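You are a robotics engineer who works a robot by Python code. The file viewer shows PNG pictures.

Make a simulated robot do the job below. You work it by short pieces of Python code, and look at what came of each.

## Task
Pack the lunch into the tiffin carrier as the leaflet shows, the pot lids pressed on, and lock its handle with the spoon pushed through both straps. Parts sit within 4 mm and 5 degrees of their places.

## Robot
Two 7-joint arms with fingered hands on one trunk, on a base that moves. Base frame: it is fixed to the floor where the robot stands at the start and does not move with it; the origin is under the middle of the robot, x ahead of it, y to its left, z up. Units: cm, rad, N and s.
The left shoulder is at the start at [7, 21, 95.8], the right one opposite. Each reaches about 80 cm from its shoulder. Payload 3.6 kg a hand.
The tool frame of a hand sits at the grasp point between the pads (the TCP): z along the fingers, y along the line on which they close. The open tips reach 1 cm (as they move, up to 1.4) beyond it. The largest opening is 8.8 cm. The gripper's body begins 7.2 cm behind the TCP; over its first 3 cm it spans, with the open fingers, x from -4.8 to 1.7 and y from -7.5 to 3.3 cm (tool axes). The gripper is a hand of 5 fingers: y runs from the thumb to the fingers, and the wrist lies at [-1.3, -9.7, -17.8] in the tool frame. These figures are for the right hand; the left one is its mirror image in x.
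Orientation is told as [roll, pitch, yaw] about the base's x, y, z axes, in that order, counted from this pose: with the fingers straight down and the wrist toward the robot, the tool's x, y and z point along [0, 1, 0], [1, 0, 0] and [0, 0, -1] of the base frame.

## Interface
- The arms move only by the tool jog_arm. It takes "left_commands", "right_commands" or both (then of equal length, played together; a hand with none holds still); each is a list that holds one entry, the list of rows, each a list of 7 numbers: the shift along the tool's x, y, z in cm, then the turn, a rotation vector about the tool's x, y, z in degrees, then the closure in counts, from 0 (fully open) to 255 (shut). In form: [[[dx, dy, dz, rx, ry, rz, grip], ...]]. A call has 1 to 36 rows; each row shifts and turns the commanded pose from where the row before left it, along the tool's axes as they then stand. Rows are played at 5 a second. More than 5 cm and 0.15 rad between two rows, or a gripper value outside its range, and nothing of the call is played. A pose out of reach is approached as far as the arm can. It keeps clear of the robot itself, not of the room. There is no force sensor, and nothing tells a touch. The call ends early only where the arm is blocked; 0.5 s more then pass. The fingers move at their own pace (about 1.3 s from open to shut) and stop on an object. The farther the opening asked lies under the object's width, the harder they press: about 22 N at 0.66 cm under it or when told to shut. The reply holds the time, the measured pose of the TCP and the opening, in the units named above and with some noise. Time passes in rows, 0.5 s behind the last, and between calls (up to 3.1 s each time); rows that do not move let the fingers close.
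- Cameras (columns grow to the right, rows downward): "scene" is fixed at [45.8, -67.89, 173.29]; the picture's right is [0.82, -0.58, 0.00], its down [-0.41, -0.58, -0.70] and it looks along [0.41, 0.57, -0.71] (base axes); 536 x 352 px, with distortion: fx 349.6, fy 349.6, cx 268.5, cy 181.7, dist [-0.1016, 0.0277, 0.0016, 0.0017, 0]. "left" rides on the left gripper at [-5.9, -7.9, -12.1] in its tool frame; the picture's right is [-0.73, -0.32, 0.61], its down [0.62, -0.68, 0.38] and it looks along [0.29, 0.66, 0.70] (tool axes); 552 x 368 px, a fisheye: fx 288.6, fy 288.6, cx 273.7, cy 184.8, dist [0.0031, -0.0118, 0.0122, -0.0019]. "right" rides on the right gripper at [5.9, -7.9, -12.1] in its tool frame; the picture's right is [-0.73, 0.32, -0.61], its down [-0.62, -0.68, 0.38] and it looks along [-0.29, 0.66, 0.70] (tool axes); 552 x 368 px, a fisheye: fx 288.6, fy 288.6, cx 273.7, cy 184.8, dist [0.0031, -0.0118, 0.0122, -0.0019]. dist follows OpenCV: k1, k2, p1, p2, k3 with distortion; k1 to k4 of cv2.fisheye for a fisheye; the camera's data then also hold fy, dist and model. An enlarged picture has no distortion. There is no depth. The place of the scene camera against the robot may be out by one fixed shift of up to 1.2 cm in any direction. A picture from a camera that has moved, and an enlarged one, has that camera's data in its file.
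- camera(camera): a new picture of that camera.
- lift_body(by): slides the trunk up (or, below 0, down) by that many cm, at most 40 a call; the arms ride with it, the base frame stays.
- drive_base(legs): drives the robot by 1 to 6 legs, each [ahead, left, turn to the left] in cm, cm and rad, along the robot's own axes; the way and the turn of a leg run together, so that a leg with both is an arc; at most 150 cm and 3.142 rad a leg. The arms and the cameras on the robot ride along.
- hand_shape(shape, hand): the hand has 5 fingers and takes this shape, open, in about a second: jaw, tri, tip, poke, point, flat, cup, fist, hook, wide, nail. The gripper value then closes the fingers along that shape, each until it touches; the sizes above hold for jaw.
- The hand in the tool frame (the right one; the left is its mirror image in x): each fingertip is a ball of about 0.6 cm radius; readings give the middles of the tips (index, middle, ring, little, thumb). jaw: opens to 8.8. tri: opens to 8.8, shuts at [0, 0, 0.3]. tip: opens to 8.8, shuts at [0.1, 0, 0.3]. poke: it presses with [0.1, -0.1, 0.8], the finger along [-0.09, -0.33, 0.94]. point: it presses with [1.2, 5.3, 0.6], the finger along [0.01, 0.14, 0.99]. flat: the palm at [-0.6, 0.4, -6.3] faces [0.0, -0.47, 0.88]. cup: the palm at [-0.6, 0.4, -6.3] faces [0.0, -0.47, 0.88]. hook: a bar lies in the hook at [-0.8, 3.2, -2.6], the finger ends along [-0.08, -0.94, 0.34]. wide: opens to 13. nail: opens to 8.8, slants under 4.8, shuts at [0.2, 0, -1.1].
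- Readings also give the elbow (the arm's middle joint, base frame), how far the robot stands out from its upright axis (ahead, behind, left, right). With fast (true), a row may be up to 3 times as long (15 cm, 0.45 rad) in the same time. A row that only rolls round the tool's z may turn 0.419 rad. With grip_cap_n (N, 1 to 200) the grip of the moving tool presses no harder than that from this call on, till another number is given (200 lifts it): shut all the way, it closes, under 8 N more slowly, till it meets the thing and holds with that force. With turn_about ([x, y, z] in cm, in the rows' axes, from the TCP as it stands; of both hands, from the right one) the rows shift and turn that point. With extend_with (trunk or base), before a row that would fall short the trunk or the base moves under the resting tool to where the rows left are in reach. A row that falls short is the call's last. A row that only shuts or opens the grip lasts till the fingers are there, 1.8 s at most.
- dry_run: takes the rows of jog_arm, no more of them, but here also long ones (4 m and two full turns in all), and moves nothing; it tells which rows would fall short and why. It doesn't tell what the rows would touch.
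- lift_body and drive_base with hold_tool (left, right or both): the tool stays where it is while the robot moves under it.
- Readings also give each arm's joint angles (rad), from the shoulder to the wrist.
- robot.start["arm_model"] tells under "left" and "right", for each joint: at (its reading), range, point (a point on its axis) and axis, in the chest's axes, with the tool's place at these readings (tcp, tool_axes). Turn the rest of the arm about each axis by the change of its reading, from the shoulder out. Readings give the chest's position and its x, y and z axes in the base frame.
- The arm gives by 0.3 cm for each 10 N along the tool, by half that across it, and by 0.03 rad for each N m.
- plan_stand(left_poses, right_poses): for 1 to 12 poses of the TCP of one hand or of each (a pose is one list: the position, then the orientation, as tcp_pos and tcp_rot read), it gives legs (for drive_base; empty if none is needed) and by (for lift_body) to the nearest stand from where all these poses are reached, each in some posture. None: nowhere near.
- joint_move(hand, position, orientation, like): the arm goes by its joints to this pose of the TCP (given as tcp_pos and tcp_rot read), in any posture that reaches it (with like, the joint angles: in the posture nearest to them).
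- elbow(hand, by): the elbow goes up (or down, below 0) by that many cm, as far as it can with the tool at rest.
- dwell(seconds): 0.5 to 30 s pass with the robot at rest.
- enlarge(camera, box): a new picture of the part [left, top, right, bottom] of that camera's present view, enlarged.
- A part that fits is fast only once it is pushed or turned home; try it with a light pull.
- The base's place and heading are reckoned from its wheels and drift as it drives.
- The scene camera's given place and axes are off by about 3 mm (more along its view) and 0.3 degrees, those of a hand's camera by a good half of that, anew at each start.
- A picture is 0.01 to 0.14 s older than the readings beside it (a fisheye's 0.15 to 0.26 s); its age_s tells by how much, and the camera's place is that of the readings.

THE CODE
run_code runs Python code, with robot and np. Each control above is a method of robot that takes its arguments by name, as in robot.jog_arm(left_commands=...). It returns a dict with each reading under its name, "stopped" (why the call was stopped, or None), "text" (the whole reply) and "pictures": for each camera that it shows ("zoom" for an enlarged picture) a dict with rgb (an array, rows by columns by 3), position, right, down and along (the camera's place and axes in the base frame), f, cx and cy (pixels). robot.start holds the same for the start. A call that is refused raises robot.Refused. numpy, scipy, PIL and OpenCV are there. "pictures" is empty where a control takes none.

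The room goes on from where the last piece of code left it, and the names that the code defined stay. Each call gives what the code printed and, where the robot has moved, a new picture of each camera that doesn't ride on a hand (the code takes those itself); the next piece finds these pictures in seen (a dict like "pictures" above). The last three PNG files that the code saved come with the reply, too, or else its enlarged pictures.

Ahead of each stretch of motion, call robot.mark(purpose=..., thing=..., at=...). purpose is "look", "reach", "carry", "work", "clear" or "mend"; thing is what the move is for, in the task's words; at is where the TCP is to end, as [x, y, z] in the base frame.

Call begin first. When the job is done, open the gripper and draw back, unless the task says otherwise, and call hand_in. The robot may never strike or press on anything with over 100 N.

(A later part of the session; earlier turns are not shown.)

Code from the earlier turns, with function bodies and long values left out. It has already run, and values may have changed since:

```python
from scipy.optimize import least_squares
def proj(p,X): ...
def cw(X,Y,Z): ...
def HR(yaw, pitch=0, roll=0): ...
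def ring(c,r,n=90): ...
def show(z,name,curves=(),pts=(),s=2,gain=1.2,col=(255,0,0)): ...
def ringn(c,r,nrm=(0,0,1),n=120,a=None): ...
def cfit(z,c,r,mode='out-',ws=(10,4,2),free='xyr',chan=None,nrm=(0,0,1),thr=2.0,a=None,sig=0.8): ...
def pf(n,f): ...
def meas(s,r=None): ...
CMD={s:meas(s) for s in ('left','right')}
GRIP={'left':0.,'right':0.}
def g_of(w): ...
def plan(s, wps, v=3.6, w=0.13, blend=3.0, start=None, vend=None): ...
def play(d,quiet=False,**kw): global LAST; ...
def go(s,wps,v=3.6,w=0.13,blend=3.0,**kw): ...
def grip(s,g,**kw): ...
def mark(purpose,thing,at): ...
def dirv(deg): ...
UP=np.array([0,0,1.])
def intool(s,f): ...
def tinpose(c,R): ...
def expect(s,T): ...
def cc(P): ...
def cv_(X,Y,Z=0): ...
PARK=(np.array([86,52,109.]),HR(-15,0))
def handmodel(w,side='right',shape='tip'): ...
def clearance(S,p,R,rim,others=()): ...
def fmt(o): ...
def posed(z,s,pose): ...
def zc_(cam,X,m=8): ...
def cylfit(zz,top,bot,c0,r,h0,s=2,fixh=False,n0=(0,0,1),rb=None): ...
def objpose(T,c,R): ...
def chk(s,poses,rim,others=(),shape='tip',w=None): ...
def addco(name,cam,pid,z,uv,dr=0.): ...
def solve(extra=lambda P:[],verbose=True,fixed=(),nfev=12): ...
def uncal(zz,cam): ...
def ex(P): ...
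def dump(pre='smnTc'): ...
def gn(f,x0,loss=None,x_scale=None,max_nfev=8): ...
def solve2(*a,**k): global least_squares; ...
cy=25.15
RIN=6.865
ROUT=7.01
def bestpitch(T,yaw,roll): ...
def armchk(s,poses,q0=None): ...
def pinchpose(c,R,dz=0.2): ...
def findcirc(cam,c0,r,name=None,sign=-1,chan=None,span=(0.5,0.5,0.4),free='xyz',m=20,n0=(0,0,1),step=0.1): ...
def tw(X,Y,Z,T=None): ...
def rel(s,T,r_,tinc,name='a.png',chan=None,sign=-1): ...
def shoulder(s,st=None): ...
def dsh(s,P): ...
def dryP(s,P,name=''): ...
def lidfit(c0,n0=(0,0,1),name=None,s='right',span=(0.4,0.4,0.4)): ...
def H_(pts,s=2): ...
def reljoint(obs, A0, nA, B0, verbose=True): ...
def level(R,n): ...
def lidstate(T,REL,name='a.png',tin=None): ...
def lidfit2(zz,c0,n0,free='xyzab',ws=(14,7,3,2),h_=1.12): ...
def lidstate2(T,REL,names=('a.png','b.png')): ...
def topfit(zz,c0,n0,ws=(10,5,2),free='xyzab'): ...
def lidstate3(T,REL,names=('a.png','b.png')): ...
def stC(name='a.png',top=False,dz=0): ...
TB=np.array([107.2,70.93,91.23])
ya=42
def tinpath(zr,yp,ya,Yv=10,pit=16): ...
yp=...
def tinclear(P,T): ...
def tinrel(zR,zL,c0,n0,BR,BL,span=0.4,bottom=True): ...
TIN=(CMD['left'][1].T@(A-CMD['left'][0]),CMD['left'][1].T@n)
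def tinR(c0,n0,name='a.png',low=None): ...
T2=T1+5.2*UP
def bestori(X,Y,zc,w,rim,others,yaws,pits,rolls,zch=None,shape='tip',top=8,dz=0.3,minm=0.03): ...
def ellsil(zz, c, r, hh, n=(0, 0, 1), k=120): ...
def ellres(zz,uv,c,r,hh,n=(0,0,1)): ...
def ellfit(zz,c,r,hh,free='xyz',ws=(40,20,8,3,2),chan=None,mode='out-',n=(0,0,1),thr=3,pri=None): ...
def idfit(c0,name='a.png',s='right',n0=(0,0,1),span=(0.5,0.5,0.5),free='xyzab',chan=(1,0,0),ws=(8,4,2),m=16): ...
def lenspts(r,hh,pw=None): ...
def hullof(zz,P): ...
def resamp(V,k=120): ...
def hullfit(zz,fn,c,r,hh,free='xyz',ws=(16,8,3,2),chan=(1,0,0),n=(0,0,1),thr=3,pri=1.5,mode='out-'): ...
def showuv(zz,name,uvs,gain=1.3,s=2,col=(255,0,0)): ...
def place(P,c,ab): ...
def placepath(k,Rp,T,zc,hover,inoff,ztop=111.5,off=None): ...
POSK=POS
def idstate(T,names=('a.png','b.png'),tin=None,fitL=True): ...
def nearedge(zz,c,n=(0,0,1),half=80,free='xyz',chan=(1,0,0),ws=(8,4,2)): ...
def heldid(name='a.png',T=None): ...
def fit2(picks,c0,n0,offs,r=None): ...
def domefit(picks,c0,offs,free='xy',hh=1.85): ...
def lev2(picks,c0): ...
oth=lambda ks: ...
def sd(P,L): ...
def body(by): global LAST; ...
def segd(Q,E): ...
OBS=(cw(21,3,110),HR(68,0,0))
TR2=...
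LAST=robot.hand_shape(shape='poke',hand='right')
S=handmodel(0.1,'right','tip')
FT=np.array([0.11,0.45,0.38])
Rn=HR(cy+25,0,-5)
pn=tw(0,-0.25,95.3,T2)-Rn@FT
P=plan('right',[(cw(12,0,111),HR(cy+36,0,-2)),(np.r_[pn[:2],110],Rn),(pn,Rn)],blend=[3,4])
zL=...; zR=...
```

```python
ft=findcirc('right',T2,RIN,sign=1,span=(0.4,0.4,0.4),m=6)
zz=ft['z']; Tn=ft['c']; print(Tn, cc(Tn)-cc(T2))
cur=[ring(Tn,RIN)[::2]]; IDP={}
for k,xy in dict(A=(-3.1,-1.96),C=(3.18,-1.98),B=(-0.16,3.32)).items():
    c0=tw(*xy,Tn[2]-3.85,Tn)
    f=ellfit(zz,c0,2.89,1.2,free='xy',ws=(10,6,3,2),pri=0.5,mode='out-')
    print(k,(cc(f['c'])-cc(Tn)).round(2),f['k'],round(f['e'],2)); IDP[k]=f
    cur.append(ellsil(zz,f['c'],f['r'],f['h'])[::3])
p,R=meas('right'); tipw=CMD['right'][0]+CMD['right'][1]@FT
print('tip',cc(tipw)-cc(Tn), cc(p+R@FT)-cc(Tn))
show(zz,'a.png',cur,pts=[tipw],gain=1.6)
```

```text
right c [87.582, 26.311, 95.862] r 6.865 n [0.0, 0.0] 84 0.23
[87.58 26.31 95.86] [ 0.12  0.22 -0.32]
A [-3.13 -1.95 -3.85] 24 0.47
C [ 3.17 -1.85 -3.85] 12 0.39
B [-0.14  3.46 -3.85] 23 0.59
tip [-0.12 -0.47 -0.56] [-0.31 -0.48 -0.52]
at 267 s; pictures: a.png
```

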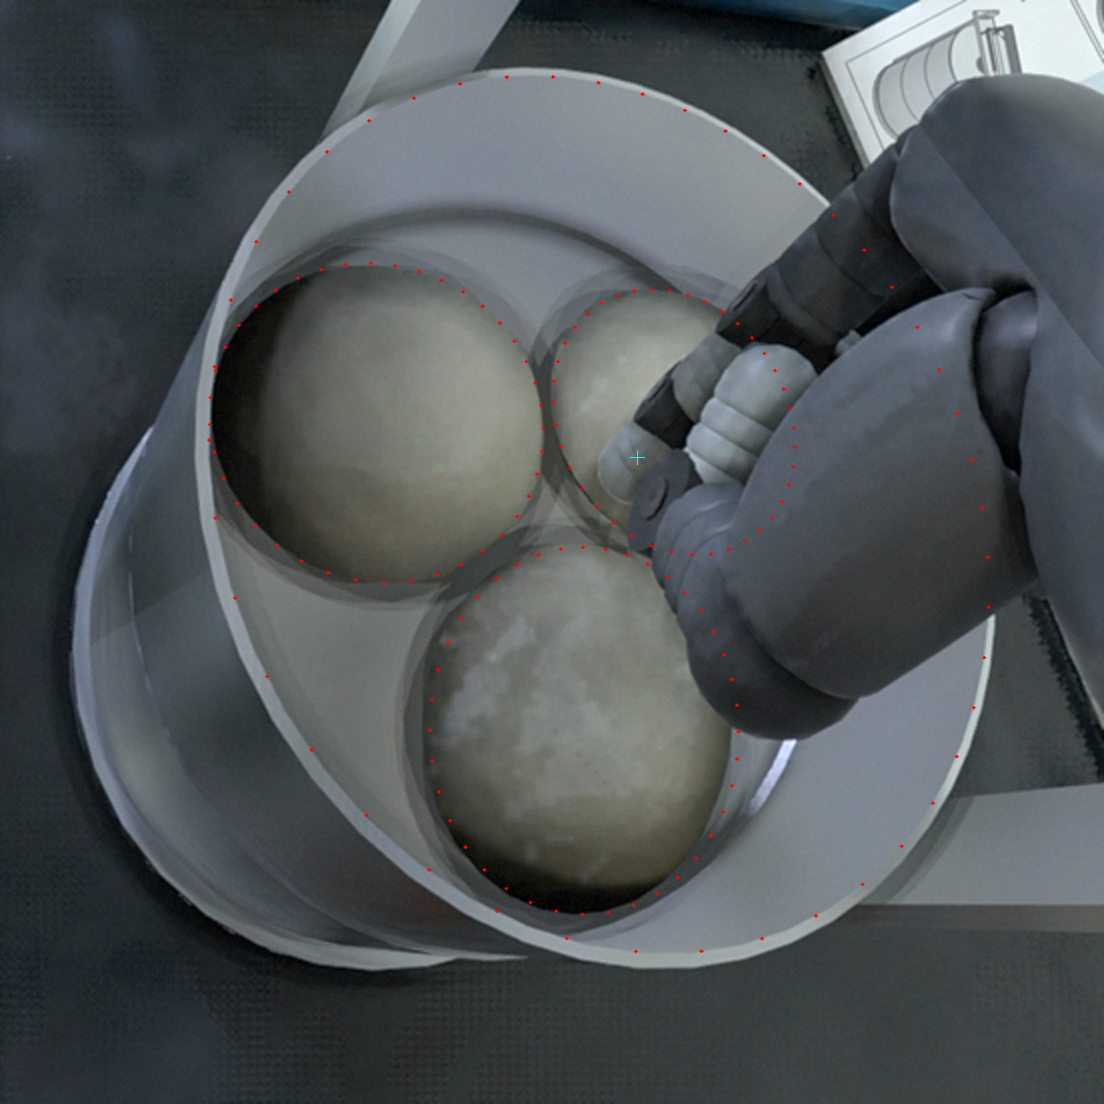

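```python
for yw,pt,rl in [(20,0,0),(18,8,0),(15,10,0),(18,10,2),(15,12,0)]:
    R=HR(cy+yw,pt,rl); print(yw,pt,rl,fmt(clearance(S,tw(0,0.25,92.4,Tn)-R@FT,R,96.18)))
Rn=HR(cy+18,8,0)
p1=tw(0.08,-0.22,Tn[2]-3.85+1.6,Tn)-Rn@FT; p2=tw(0.08,-0.22,Tn[2]-3.85+0.55,Tn)-Rn@FT
P=plan('right',[(p1,Rn,None,1.2),(p2,Rn,None,0.6)],v=2,w=0.06,blend=0.4)
print(len(P),[round(float(clearance(S,p,R,96.18)['strap'][0]),1) for p,R,g in P])
def idl(name='a.png',pri=None):
    ft=findcirc('right',Tn,RIN,sign=1,span=(0.4,0.4,0.4),m=6); zz=ft['z']; T=ft['c']; cur=[ring(T,RIN)[::2]]
    for k,xy in (pri or dict(A=(-3.13,-1.95),C=(3.17,-1.9),B=(-0.14,3.4))).items():
        f=ellfit(zz,tw(*xy,T[2]-3.85,T),2.89,1.0,free='xy',ws=(6,3,2),pri=0.5,mode='out-',thr=1.5)
        print(k,(cc(f['c'])-cc(T)).round(2),f['k'],round(f['e'],2)); cur.append(ellsil(zz,f['c'],f['r'],f['h'])[::3])
    tipw=CMD['right'][0]+CMD['right'][1]@FT; p,R=meas('right'); print('tip',cc(tipw)-cc(T), cc(p+R@FT)-cc(T))
    show(zz,name,cur,pts=[p+R@FT],gain=1.6); return zz,T
if dryP('right',P):
    play({'right':P}); zz,Tm=idl()
```

```text
20 0 0 strap 1.48(3) wall 1.42(1)
18 8 0 strap 1.54(3) wall 1.54(2)
15 10 0 strap 1.70(3) wall 1.28(2)
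18 10 2 strap 1.84(3) wall 1.28(2)
15 12 0 strap 1.69(3) wall 1.01(2)
8 [0.8, 1.0, 1.1, 1.3, 1.4, 1.6, 1.6, 1.6]
dry  every row is in reach
t 269.4 stopped None chest [48.34, 15.94, 108.81]
  right [87.24, 26.1, 92.88] [-0.2, -8.0, 43.0] w 0.0 q [2.26, 0.34, -2.18, 2.36, 0.84, -0.86, 1.85] elb [84.45, -6.28, 126.65]
  lag [0.11 0.38 0.  ] [-0.15 -0.17 -0.15]
right c [87.568, 26.155, 95.919] r 6.865 n [0.0, 0.0] 76 0.22
A [-3.   -1.84 -3.85] 29 0.63
C [ 3.21 -1.94 -3.85] 20 0.58
B [-0.04  3.27 -3.85] 30 0.59
tip [-0.06 -0.14 -3.36] [-0.35  0.12 -3.35]
at 269 s; pictures: scene, a.png
```

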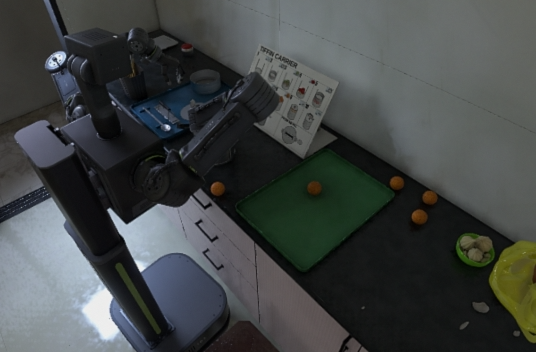

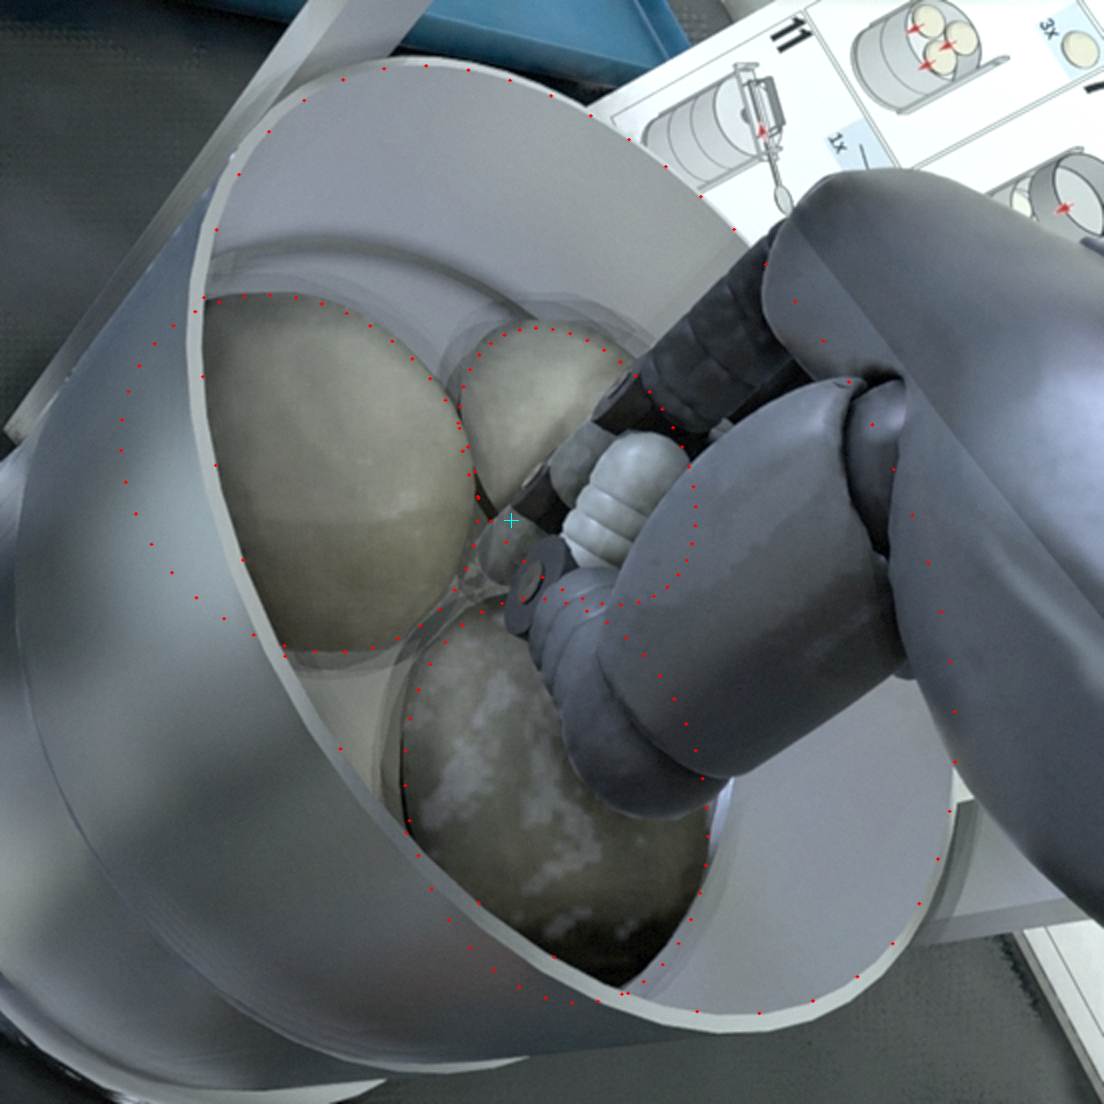

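```python
tipw=CMD['right'][0]+CMD['right'][1]@FT; print(proj(zz,tipw)*2)
p=CMD['right'][0]
go('right',[(p+cv_(0.03,0.05,-0.15),Rn),(p+cv_(0.08,0.42,-0.15),Rn)],v=0.15,blend=0.05)
zz,Tm=idl(pri=dict(A=(-3.05,-1.9),C=(3.2,-1.94),B=(-0.05,3.6)))
```

```text
[513.36 541.33]
t 270.5 stopped None chest [48.33, 15.93, 108.81]
  right [87.33, 26.04, 92.6] [-0.2, -8.0, 43.0] w 0.0 q [2.25, 0.34, -2.18, 2.35, 0.83, -0.86, 1.85] elb [84.66, -6.19, 126.19]
  lag [-0.21  0.21 -0.13] [-0.15 -0.17 -0.15]
right c [87.781, 26.271, 96.149] r 6.865 n [0.0, 0.0] 76 0.23
A [-2.97 -1.83 -3.85] 28 0.61
C [ 3.11 -1.82 -3.85] 23 0.49
B [ 0.03  3.49 -3.85] 22 0.53
tip [ 0.04  0.04 -3.74] [-0.24 -0.07 -3.86]
at 271 s; pictures: scene, a.png
```

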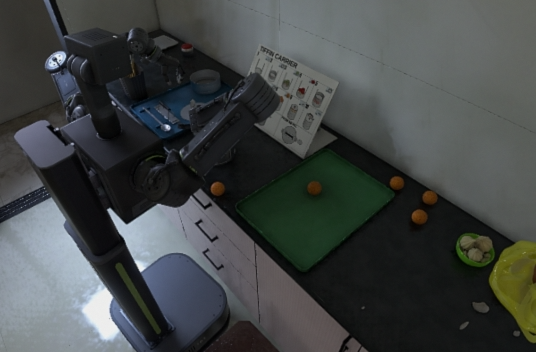

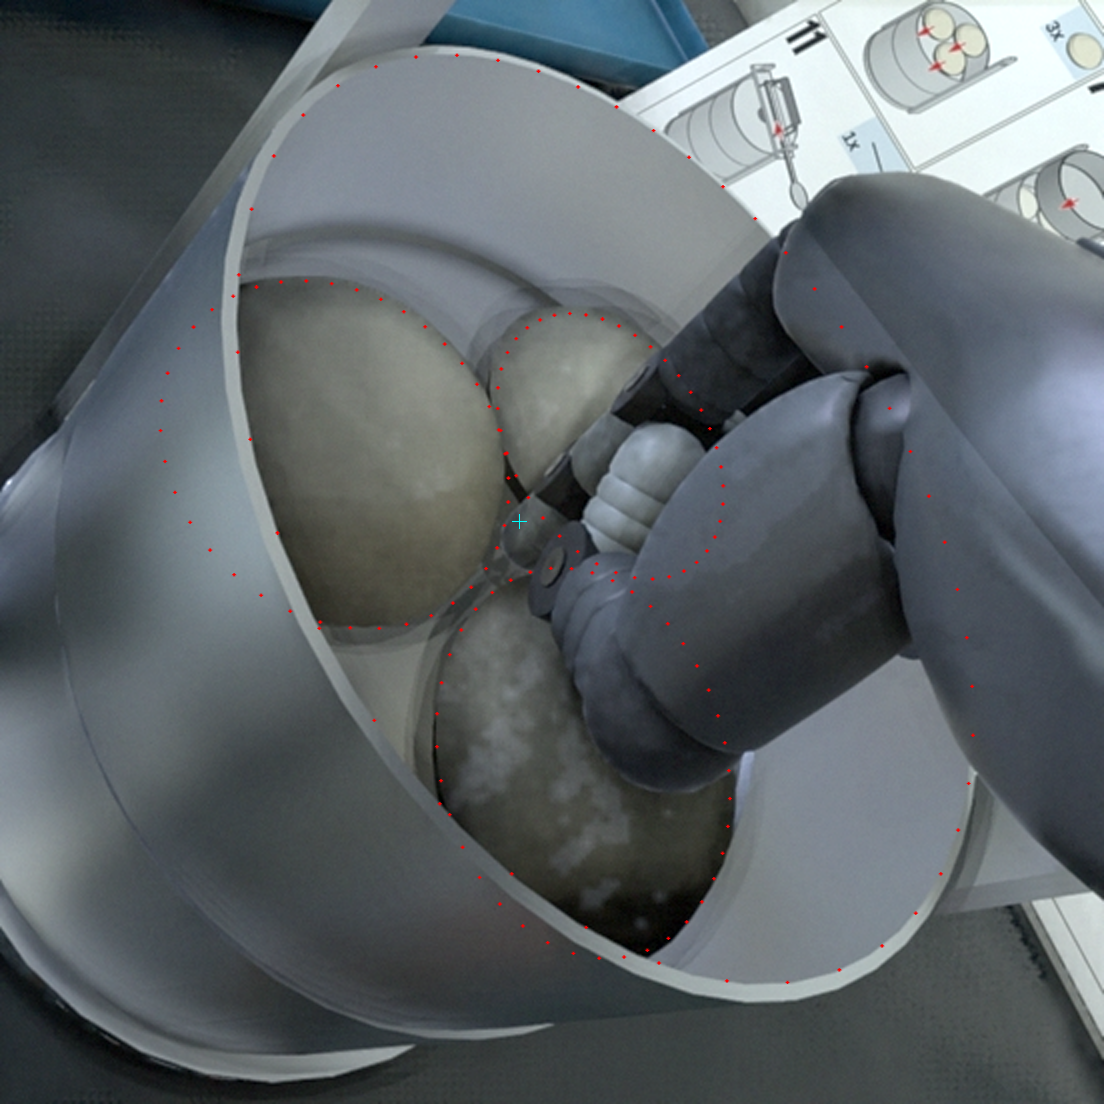

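```python
p=CMD['right'][0]
go('right',[(p+cv_(0.0,0.24,0),Rn)],v=0.15,blend=0.05)
zz,Tm=idl(pri=dict(A=(-3.05,-1.9),C=(3.2,-1.94),B=(0,3.65)))
```

```text
t 271.2 stopped None chest [48.34, 15.93, 108.81]
  right [87.71, 26.09, 92.77] [-0.2, -8.0, 43.0] w 0.0 q [2.25, 0.34, -2.18, 2.34, 0.83, -0.85, 1.84] elb [84.66, -6.19, 126.19]
  lag [-0.05  0.16  0.04] [-0.15 -0.17 -0.15]
right c [87.759, 26.293, 96.175] r 6.865 n [0.0, 0.0] 77 0.24
A [-2.97 -1.83 -3.85] 28 0.54
C [ 3.11 -1.84 -3.85] 24 0.35
B [-0.04  3.65 -3.85] 29 0.61
tip [ 0.07  0.29 -3.76] [-0.09  0.31 -3.72]
at 271 s; pictures: scene, a.png
```

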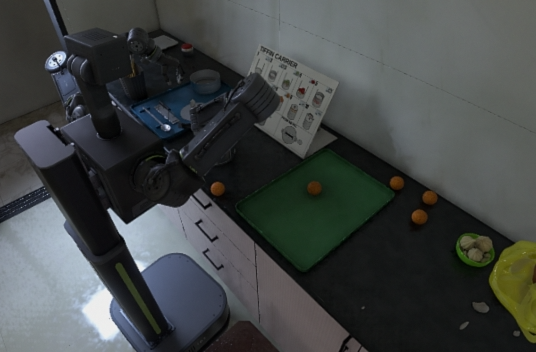

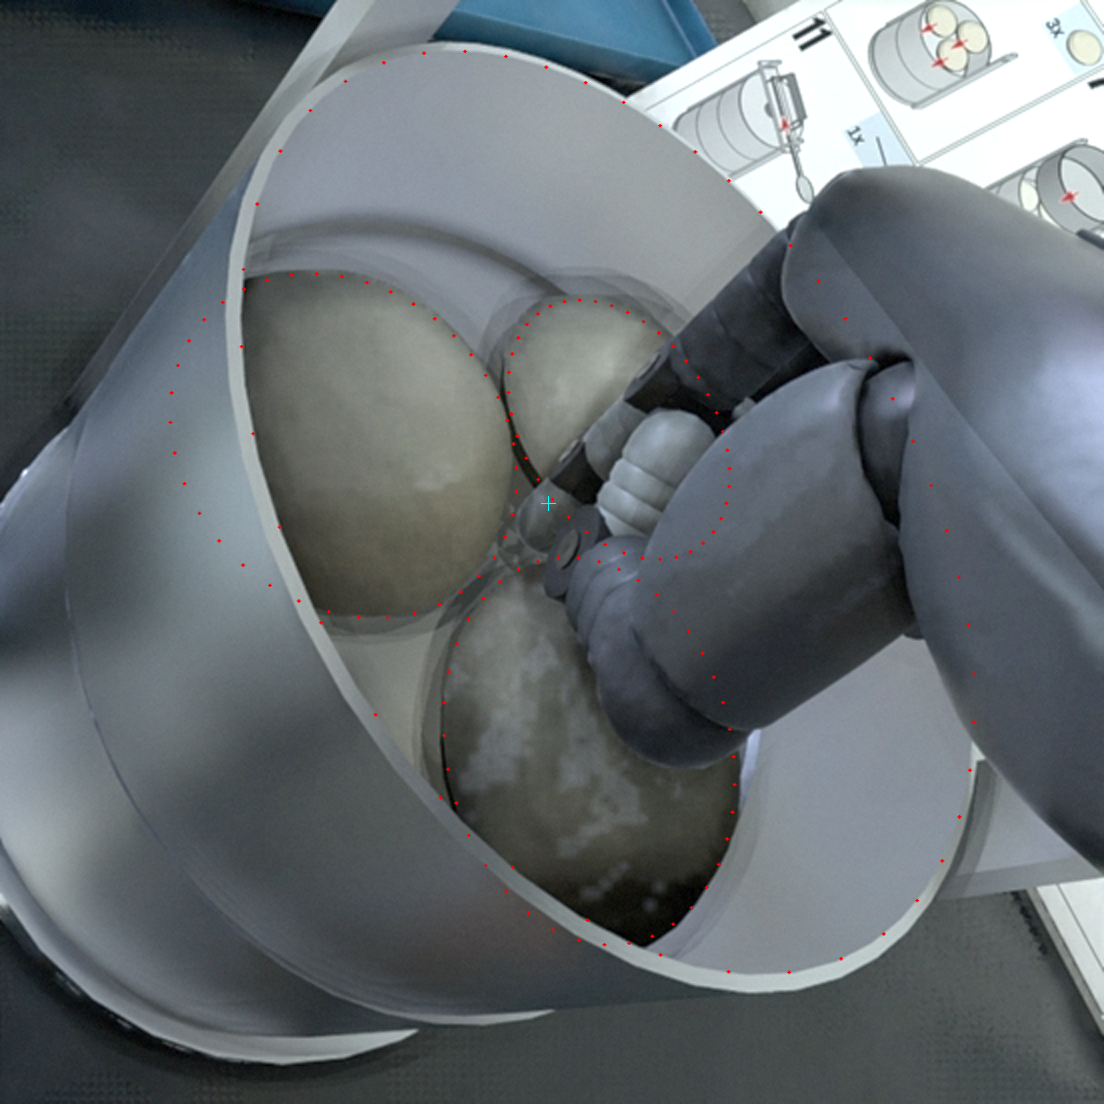

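```python
p=CMD['right'][0]; R2=HR(cy+22,0,0)
mark('clear','the back idli',np.r_[p[:2],98])
go('right',[(p+cv_(0,-0.3,0.9),Rn,None,1.0),(tw(0,-0.6,98.5,Tn),R2)],v=2.5,w=0.1,blend=0.5)
zz,Tm=idl(pri=dict(A=(-3.05,-1.9),C=(3.2,-1.94),B=(0,3.65)))
```

```text
t 272.5 stopped None chest [48.32, 15.94, 108.76]
  right [86.99, 26.28, 98.67] [0.1, -0.1, 46.9] w 0.0 q [2.5, 0.32, -2.18, 2.22, 1.45, -0.63, 1.36] elb [79.7, -6.9, 131.35]
  lag [-0.05  0.22  0.17] [ 0.16  0.01 -0.22]
right c [87.538, 26.285, 95.976] r 6.865 n [0.0, 0.0] 82 0.21
A [-3.07 -1.99 -3.85] 44 0.47
C [ 3.13 -1.95 -3.85] 26 0.43
B [-0.02  3.46 -3.85] 39 0.72
tip [-0.28 -0.17  2.14] [-0.5  -0.12  2.31]
at 273 s; pictures: scene, a.png
```

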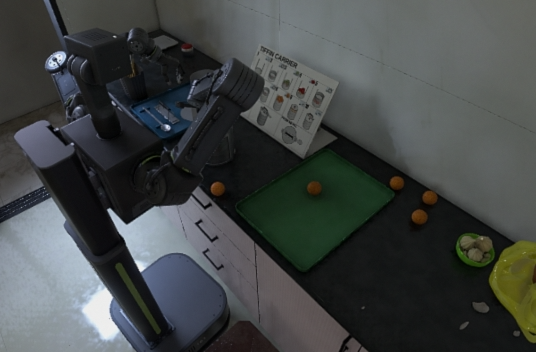

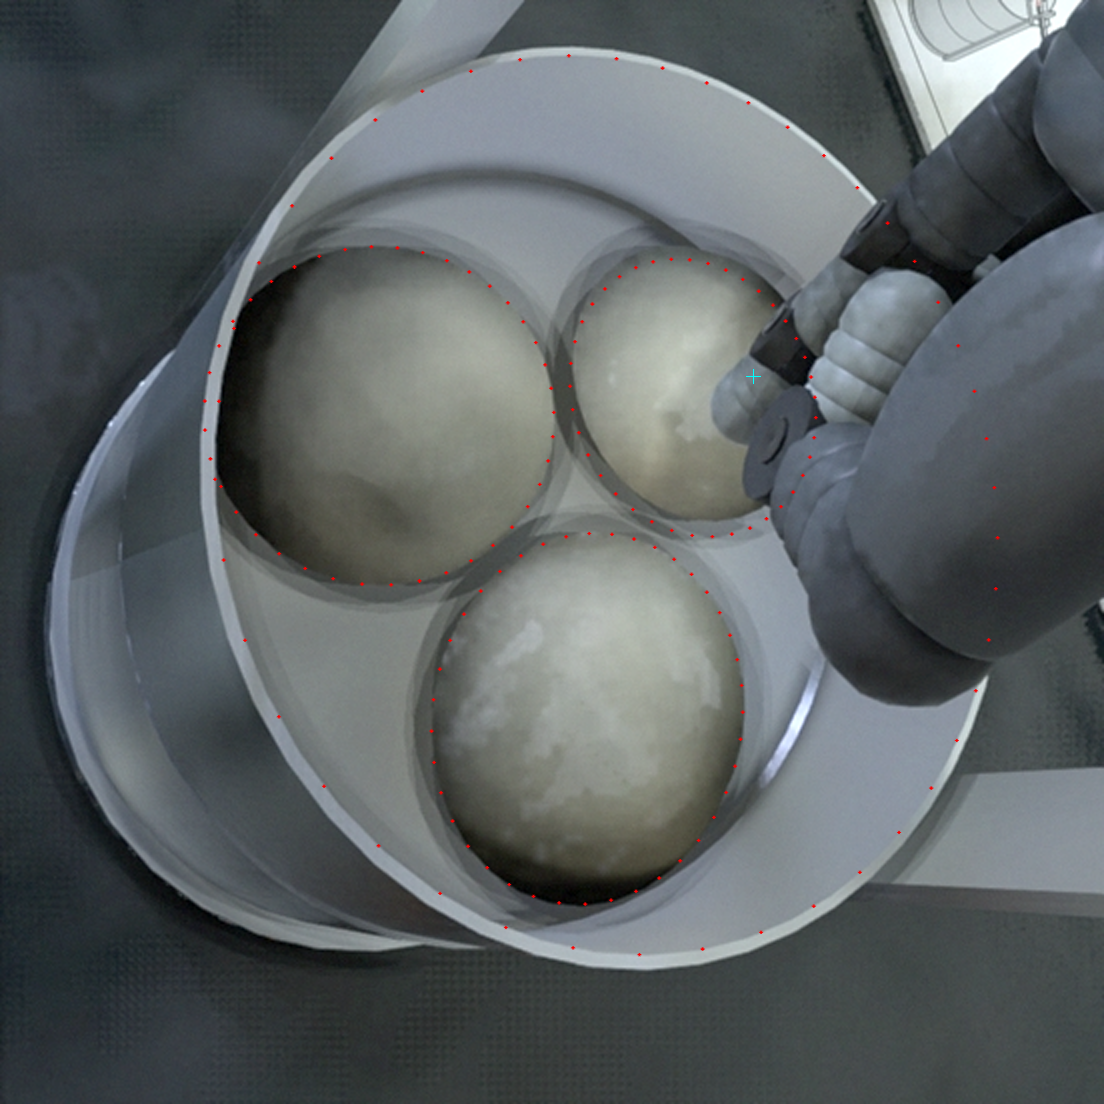

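```python
pk={'B':[(573,375),(578,325),(600,285),(640,258),(680,251),(720,258),(760,280),(780,300),(578,420),(595,465),(625,495),(660,513),(700,520),(740,518)],
'A':[(553,410),(545,350),(510,300),(450,262),(380,247),(300,264),(540,490),(500,540),(440,575),(380,585),(300,566),(240,520)],
'C':[(590,533),(520,548),(460,610),(432,700),(440,800),(500,878),(580,904),(660,880),(720,810),(744,710),(725,615),(665,552)]}
cur=[]
for k,pts in pk.items():
    uv=np.array(pts,float)/2
    c0=tw(*POSK[k],Tm[2]-3.85,Tm)
    for free in (0,1):
        def F(x): return np.r_[ellres(zz,uv,c0+np.r_[x[0],x[1],0],2.89+free*x[2],1.0,[0,0,1]),x[2]*0.01]
        o=least_squares(F,[0,0,0]); c=c0+np.r_[o.x[:2],0]
        print(k,(cc(c)-cc(Tm)).round(2),round(2.89+free*o.x[2],2),o.fun.std().round(2))
    cur.append(ellsil(zz,c,2.89+o.x[2],1.0)[::3])
show(zz,'a.png',cur,gain=1.6)
```

```text
B [-0.16  3.61 -3.85] 2.89 1.16
B [-0.16  3.61 -3.85] 2.89 1.16
A [-3.04 -1.96 -3.85] 2.89 0.76
A [-3.04 -1.97 -3.85] 2.91 0.75
C [ 3.13 -1.94 -3.85] 2.89 0.85
C [ 3.13 -1.93 -3.85] 2.93 0.81
at 273 s; pictures: a.png
```

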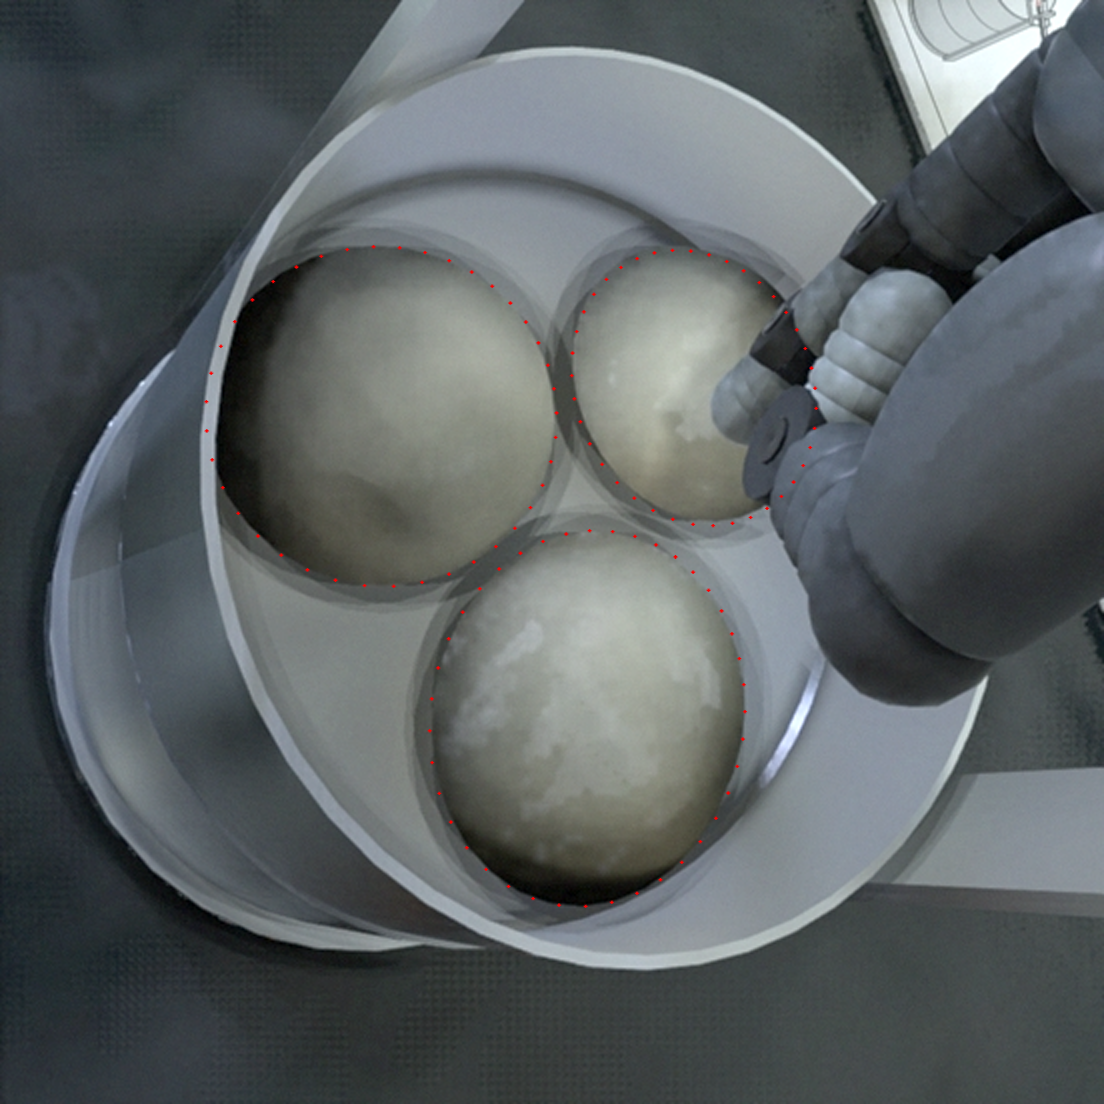

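```python
import linecache
ks=[k for k in linecache.cache if not k.startswith('/')]
print(len(ks),ks[:5],ks[-3:])
print(tinpath.__code__.co_filename, tinR.__code__.co_filename)
print(ya,yp,TIN,TB,PARK[0],OBS[0])
```

```text
190 ['code0', 'code1', 'code2', 'code3', 'code4'] ['code187', 'code188', 'code189']
code123 code127
42 30.15 (array([ 0.89,  7.32, -0.33]), array([-0.  ,  0.27, -0.96])) [107.2   70.93  91.23] [ 86.  52. 109.] [ 98.85   8.43 110.  ]
at 273 s; pictures: none, as the robot has not moved
```

```python
p,R=CMD['right']
PR=plan('right',[(tw(0,-0.6,110.5,T2),HR(cy+25)),(cw(12,0,111.5),HR(cy+36)),OBS],blend=[3,4])
print([round(float(clearance(S,p,R,96.18)['strap'][0]),1) for p,R,g in PR])
okR=dryP('right',PR)
for ya in (38,42,34):
    Rg=HR(ya,6); pg=TB-6.94*dirv(ya)-2.55*UP
    PL=plan('left',[(pg+[-3,-2,11],HR(ya-8,4),g_of(2.5)),(pg+6*UP,Rg)],blend=4)
    W=[(pg,Rg),(pg+2*UP,HR(ya,8)),(pg+9*UP+1.0*dirv(ya)+[0,-1.5,0],HR(ya,14))]
    ok=dryP('left',PL+plan('left',W,start=PL[-1][:2]),'ya %d'%ya)
    if ok: break
print(len(PL),len(PR),pg)
if ok and okR:
    mark('reach','third tin',pg)
    play({'right':PR,'left':PL})
    fa=findcirc('left',TB,RIN,name='a.png',sign=1,span=(0.7,0.7,0.5),m=5)
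    ft=findcirc('right',TR2,RIN,name='b.png',sign=1,span=(0.5,0.5,0.4),m=25)
```

```text
[2.8, 3.0, 3.6, 5.7, 6.0, 4.5, 4.6, 6.0, 8.2, 10.5, 12.1, 12.8]
dry  every row is in reach
dry ya 38 every row is in reach
10 12 [101.73  66.66  88.68]
t 276.2 stopped None chest [48.32, 15.79, 108.77]
  right [98.86, 8.59, 110.11] [0.1, -0.1, 67.8] w 0.0 q [2.34, 0.96, -1.94, 1.81, 2.16, -1.1, -0.2] elb [78.78, -23.91, 121.82]
  left [101.71, 66.61, 94.9] [-0.1, -5.9, 38.0] w 2.43 q [2.02, 1.0, -2.12, 1.55, 1.12, -1.02, 1.18] elb [63.16, 65.36, 115.66]
  lag [0.01 0.16 0.11] [ 0.07  0.03 -0.22]
  lag [-0.02 -0.05  0.22] [-0.15  0.01 -0.02]
left c [107.279, 70.938, 90.873] r 6.865 n [0.0, 0.0] 60 0.16
right c [87.572, 26.459, 95.794] r 6.865 n [0.0, 0.0] 109 0.17
at 276 s; pictures: scene, a.png, b.png
```

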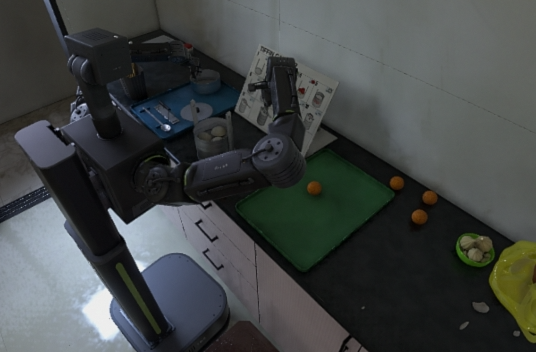

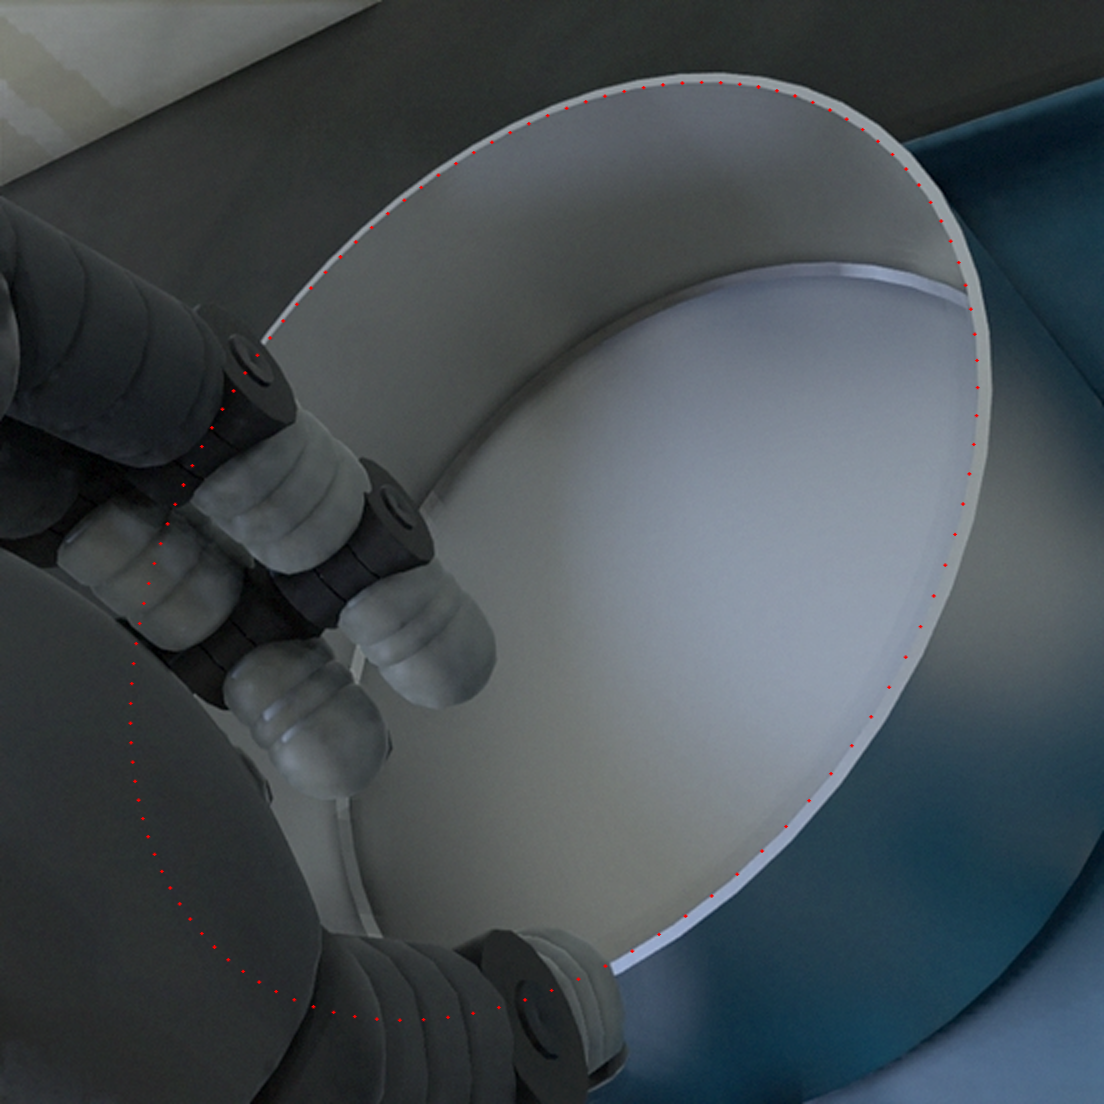

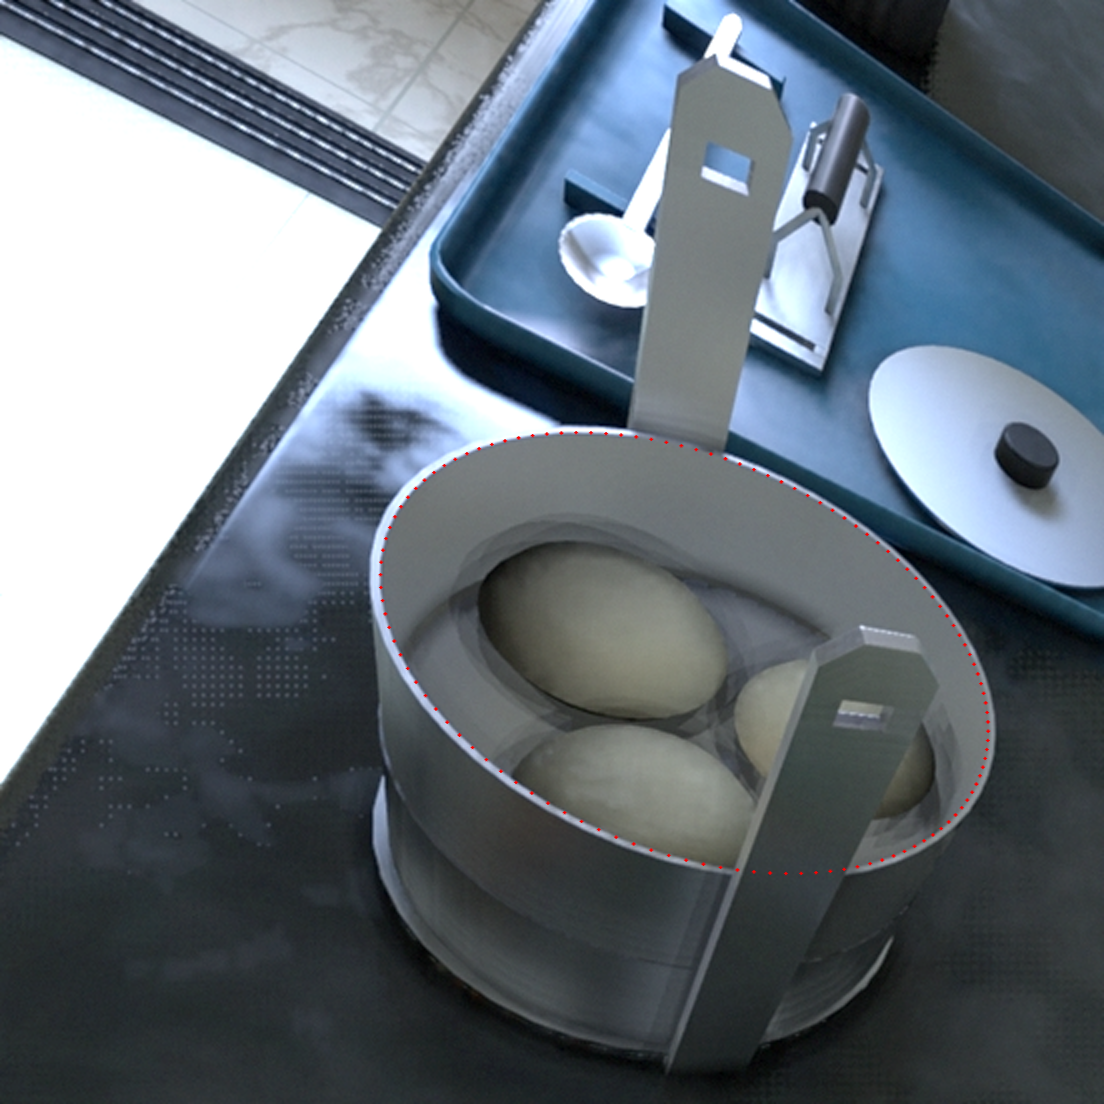

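```python
TBm=fa['c']; TR2=ft['c'].copy(); pg=TBm-6.94*dirv(ya)-2.55*UP
ZR3=T2[2]+5.2
Wl_=[(pg,Rg),(pg+2*UP,HR(ya,8)),(pg+9*UP+1.0*dirv(ya)+[0,-1.5,0],HR(ya,14))]
for yp in (cy+5,cy+8,cy+12):
    P=plan('left',Wl_+tinpath(ZR3,yp,ya),blend=[0.3,1.5,3,7,3,1,0.5])
    if dryP('left',P,'%.0f'%yp): break
mark('reach','third tin',pg)
go('left',[(pg+3*UP,Rg),(pg,Rg,None,1.8)],v=2.5,blend=1)
fa2=findcirc('left',TBm,RIN,name='a.png',sign=1,span=(0.5,0.5,0.5),m=5); print(intool('left',fa2))
```

```text
dry 30 every row is in reach
t 277.7 stopped None chest [48.33, 15.8, 108.77]
  left [101.87, 66.57, 88.42] [-0.1, -5.9, 38.0] w 2.43 q [1.88, 1.0, -2.13, 1.54, 1.0, -0.93, 1.29] elb [64.09, 65.21, 113.14]
  lag [ 0.06 -0.09  0.1 ] [-0.15  0.01 -0.02]
left c [107.121, 70.986, 90.812] r 6.865 n [0.0, 0.0] 61 0.17
(array([ 0.13,  7.07, -1.76]), array([ 0.  ,  0.1 , -0.99]))
at 278 s; pictures: scene, a.png
```

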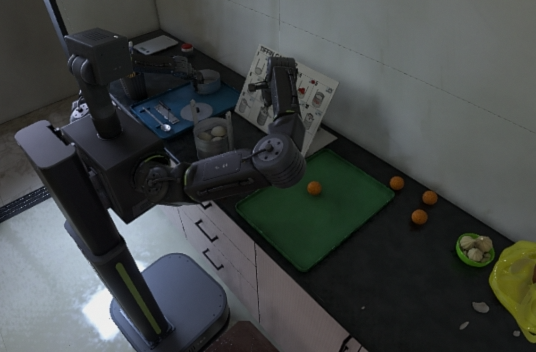

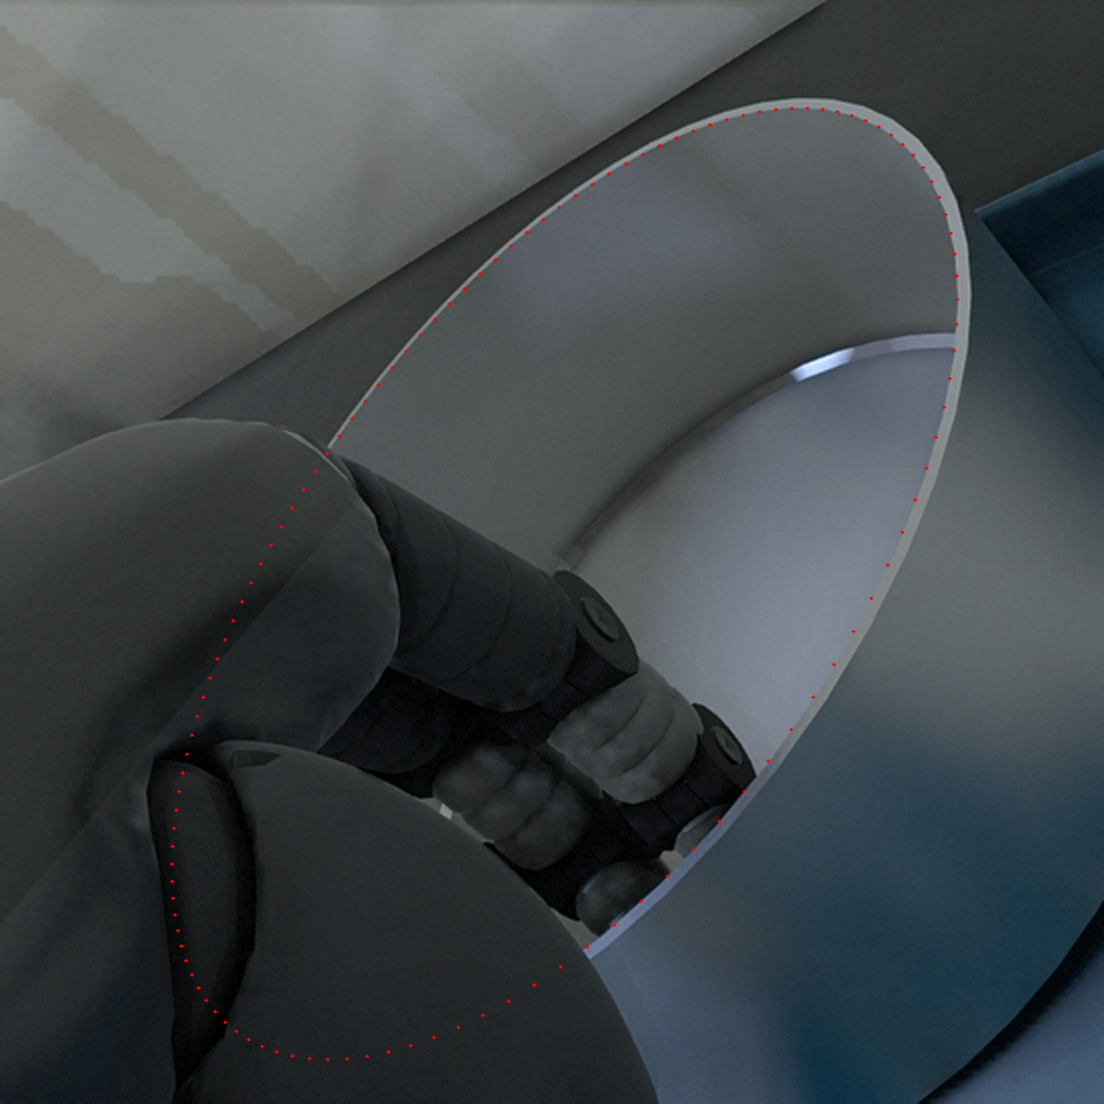

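```python
grip('left',255,grip_cap_n=200)
mark('carry','third tin',tinpose(tw(0,0,ZR3),HR(cy+5,16)))
go('left',[(pg+2*UP,HR(ya,8)),(pg+9*UP+1.0*dirv(ya)+[0,-1.5,0],HR(ya,14))],v=2.2,blend=1.5)
TINL=(np.array([1.0,6.9,-0.56]),TIN[1])
c0,n0=expect('left',TINL)
z,zL=zc_('left',np.r_[ringn(c0,7.3,n0),ringn(c0-5.3*n0,7.2,n0)],10)
show(zL,'a.png',[ringn(c0,RIN,n0)[::2],ringn(c0-5.15*n0,ROUT,n0)[::2]],gain=1.6)
```

```text
t 279.1 stopped None chest [48.33, 15.79, 108.77]
  left [101.85, 66.6, 88.39] [-0.1, -6.0, 37.9] w 0.0 q [1.88, 1.0, -2.13, 1.54, 1.0, -0.93, 1.29] elb [64.09, 65.21, 113.14]
  lag [ 0.04 -0.06  0.07] [-0.07 -0.   -0.08]
t 281.0 stopped None chest [48.55, 15.8, 108.62]
  left [102.69, 65.91, 97.62] [-0.1, -13.8, 37.9] w 0.0 q [2.04, 1.02, -2.09, 1.63, 0.96, -1.05, 1.29] elb [62.37, 65.52, 115.78]
  lag [0.09 0.13 0.3 ] [-0.2   0.16 -0.14]
at 281 s; pictures: scene, a.png
```

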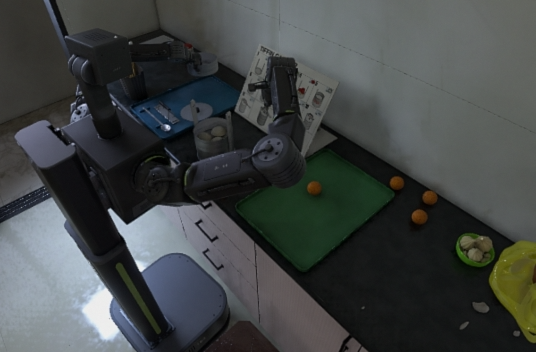

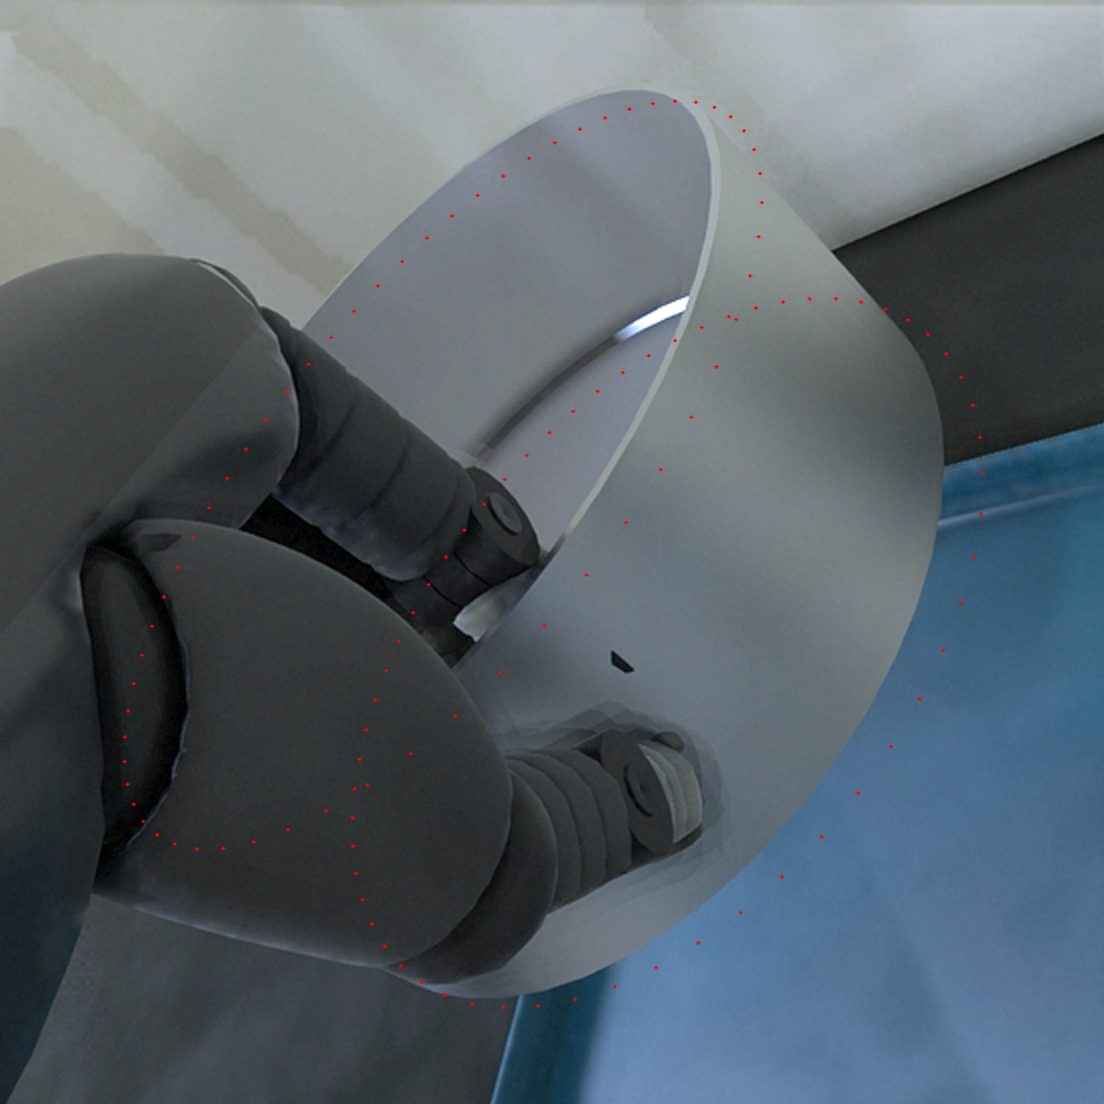

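```python
top=H_([(305,330),(340,287),(400,225),(460,171),(520,130),(580,102),(630,90),(665,94),(695,116),(709,150),(711,200),(703,260),(686,315),(655,380),(620,445),(580,510)])
bot=H_([(937,400),(943,450),(937,530),(917,610),(880,690),(840,752),(790,817),(730,880),(670,930),(600,971),(540,992),(480,998)])
g=cylfit(zL,top,bot,c0,RIN,5.15,s=0,fixh=True,n0=n0,rb=ROUT); pf('cyl',g)
f2=cfit(zL,g['c'],RIN,mode='out+',ws=(3,2),free='xyzab',nrm=g['n'],thr=1.0,sig=0.9); pf('rim',f2)
g=cylfit(zL,f2['uv'],bot,g['c'],RIN,5.15,s=0,fixh=True,n0=g['n'],rb=ROUT); pf('cyl',g); print(intool('left',g),np.degrees(np.arccos(g['n'][2])))
show(zL,'a.png',[ringn(g['c'],RIN,g['n']),ringn(g['c']-5.15*g['n'],ROUT,g['n'])],gain=1.6)
TIN=intool('left',g)
print(np.degrees(np.arctan2(TIN[1][1],-TIN[1][2])),np.degrees(np.arctan2(TIN[1][0],-TIN[1][2])))
```

```text
cyl c [107.021, 70.978, 99.938] r 6.865 n [-0.002, 0.024] 29 0.50
rim c [107.057, 71.032, 99.95] r 6.865 n [-0.001, 0.02] 61 0.18
cyl c [106.994, 70.975, 99.976] r 6.865 n [-0.001, 0.023] 74 0.39
(array([ 1.39,  7.11, -0.96]), array([ 0.02,  0.25, -0.97])) 1.2997352541248408
14.743989148892544 1.1020442109884516
at 281 s; pictures: a.png
```

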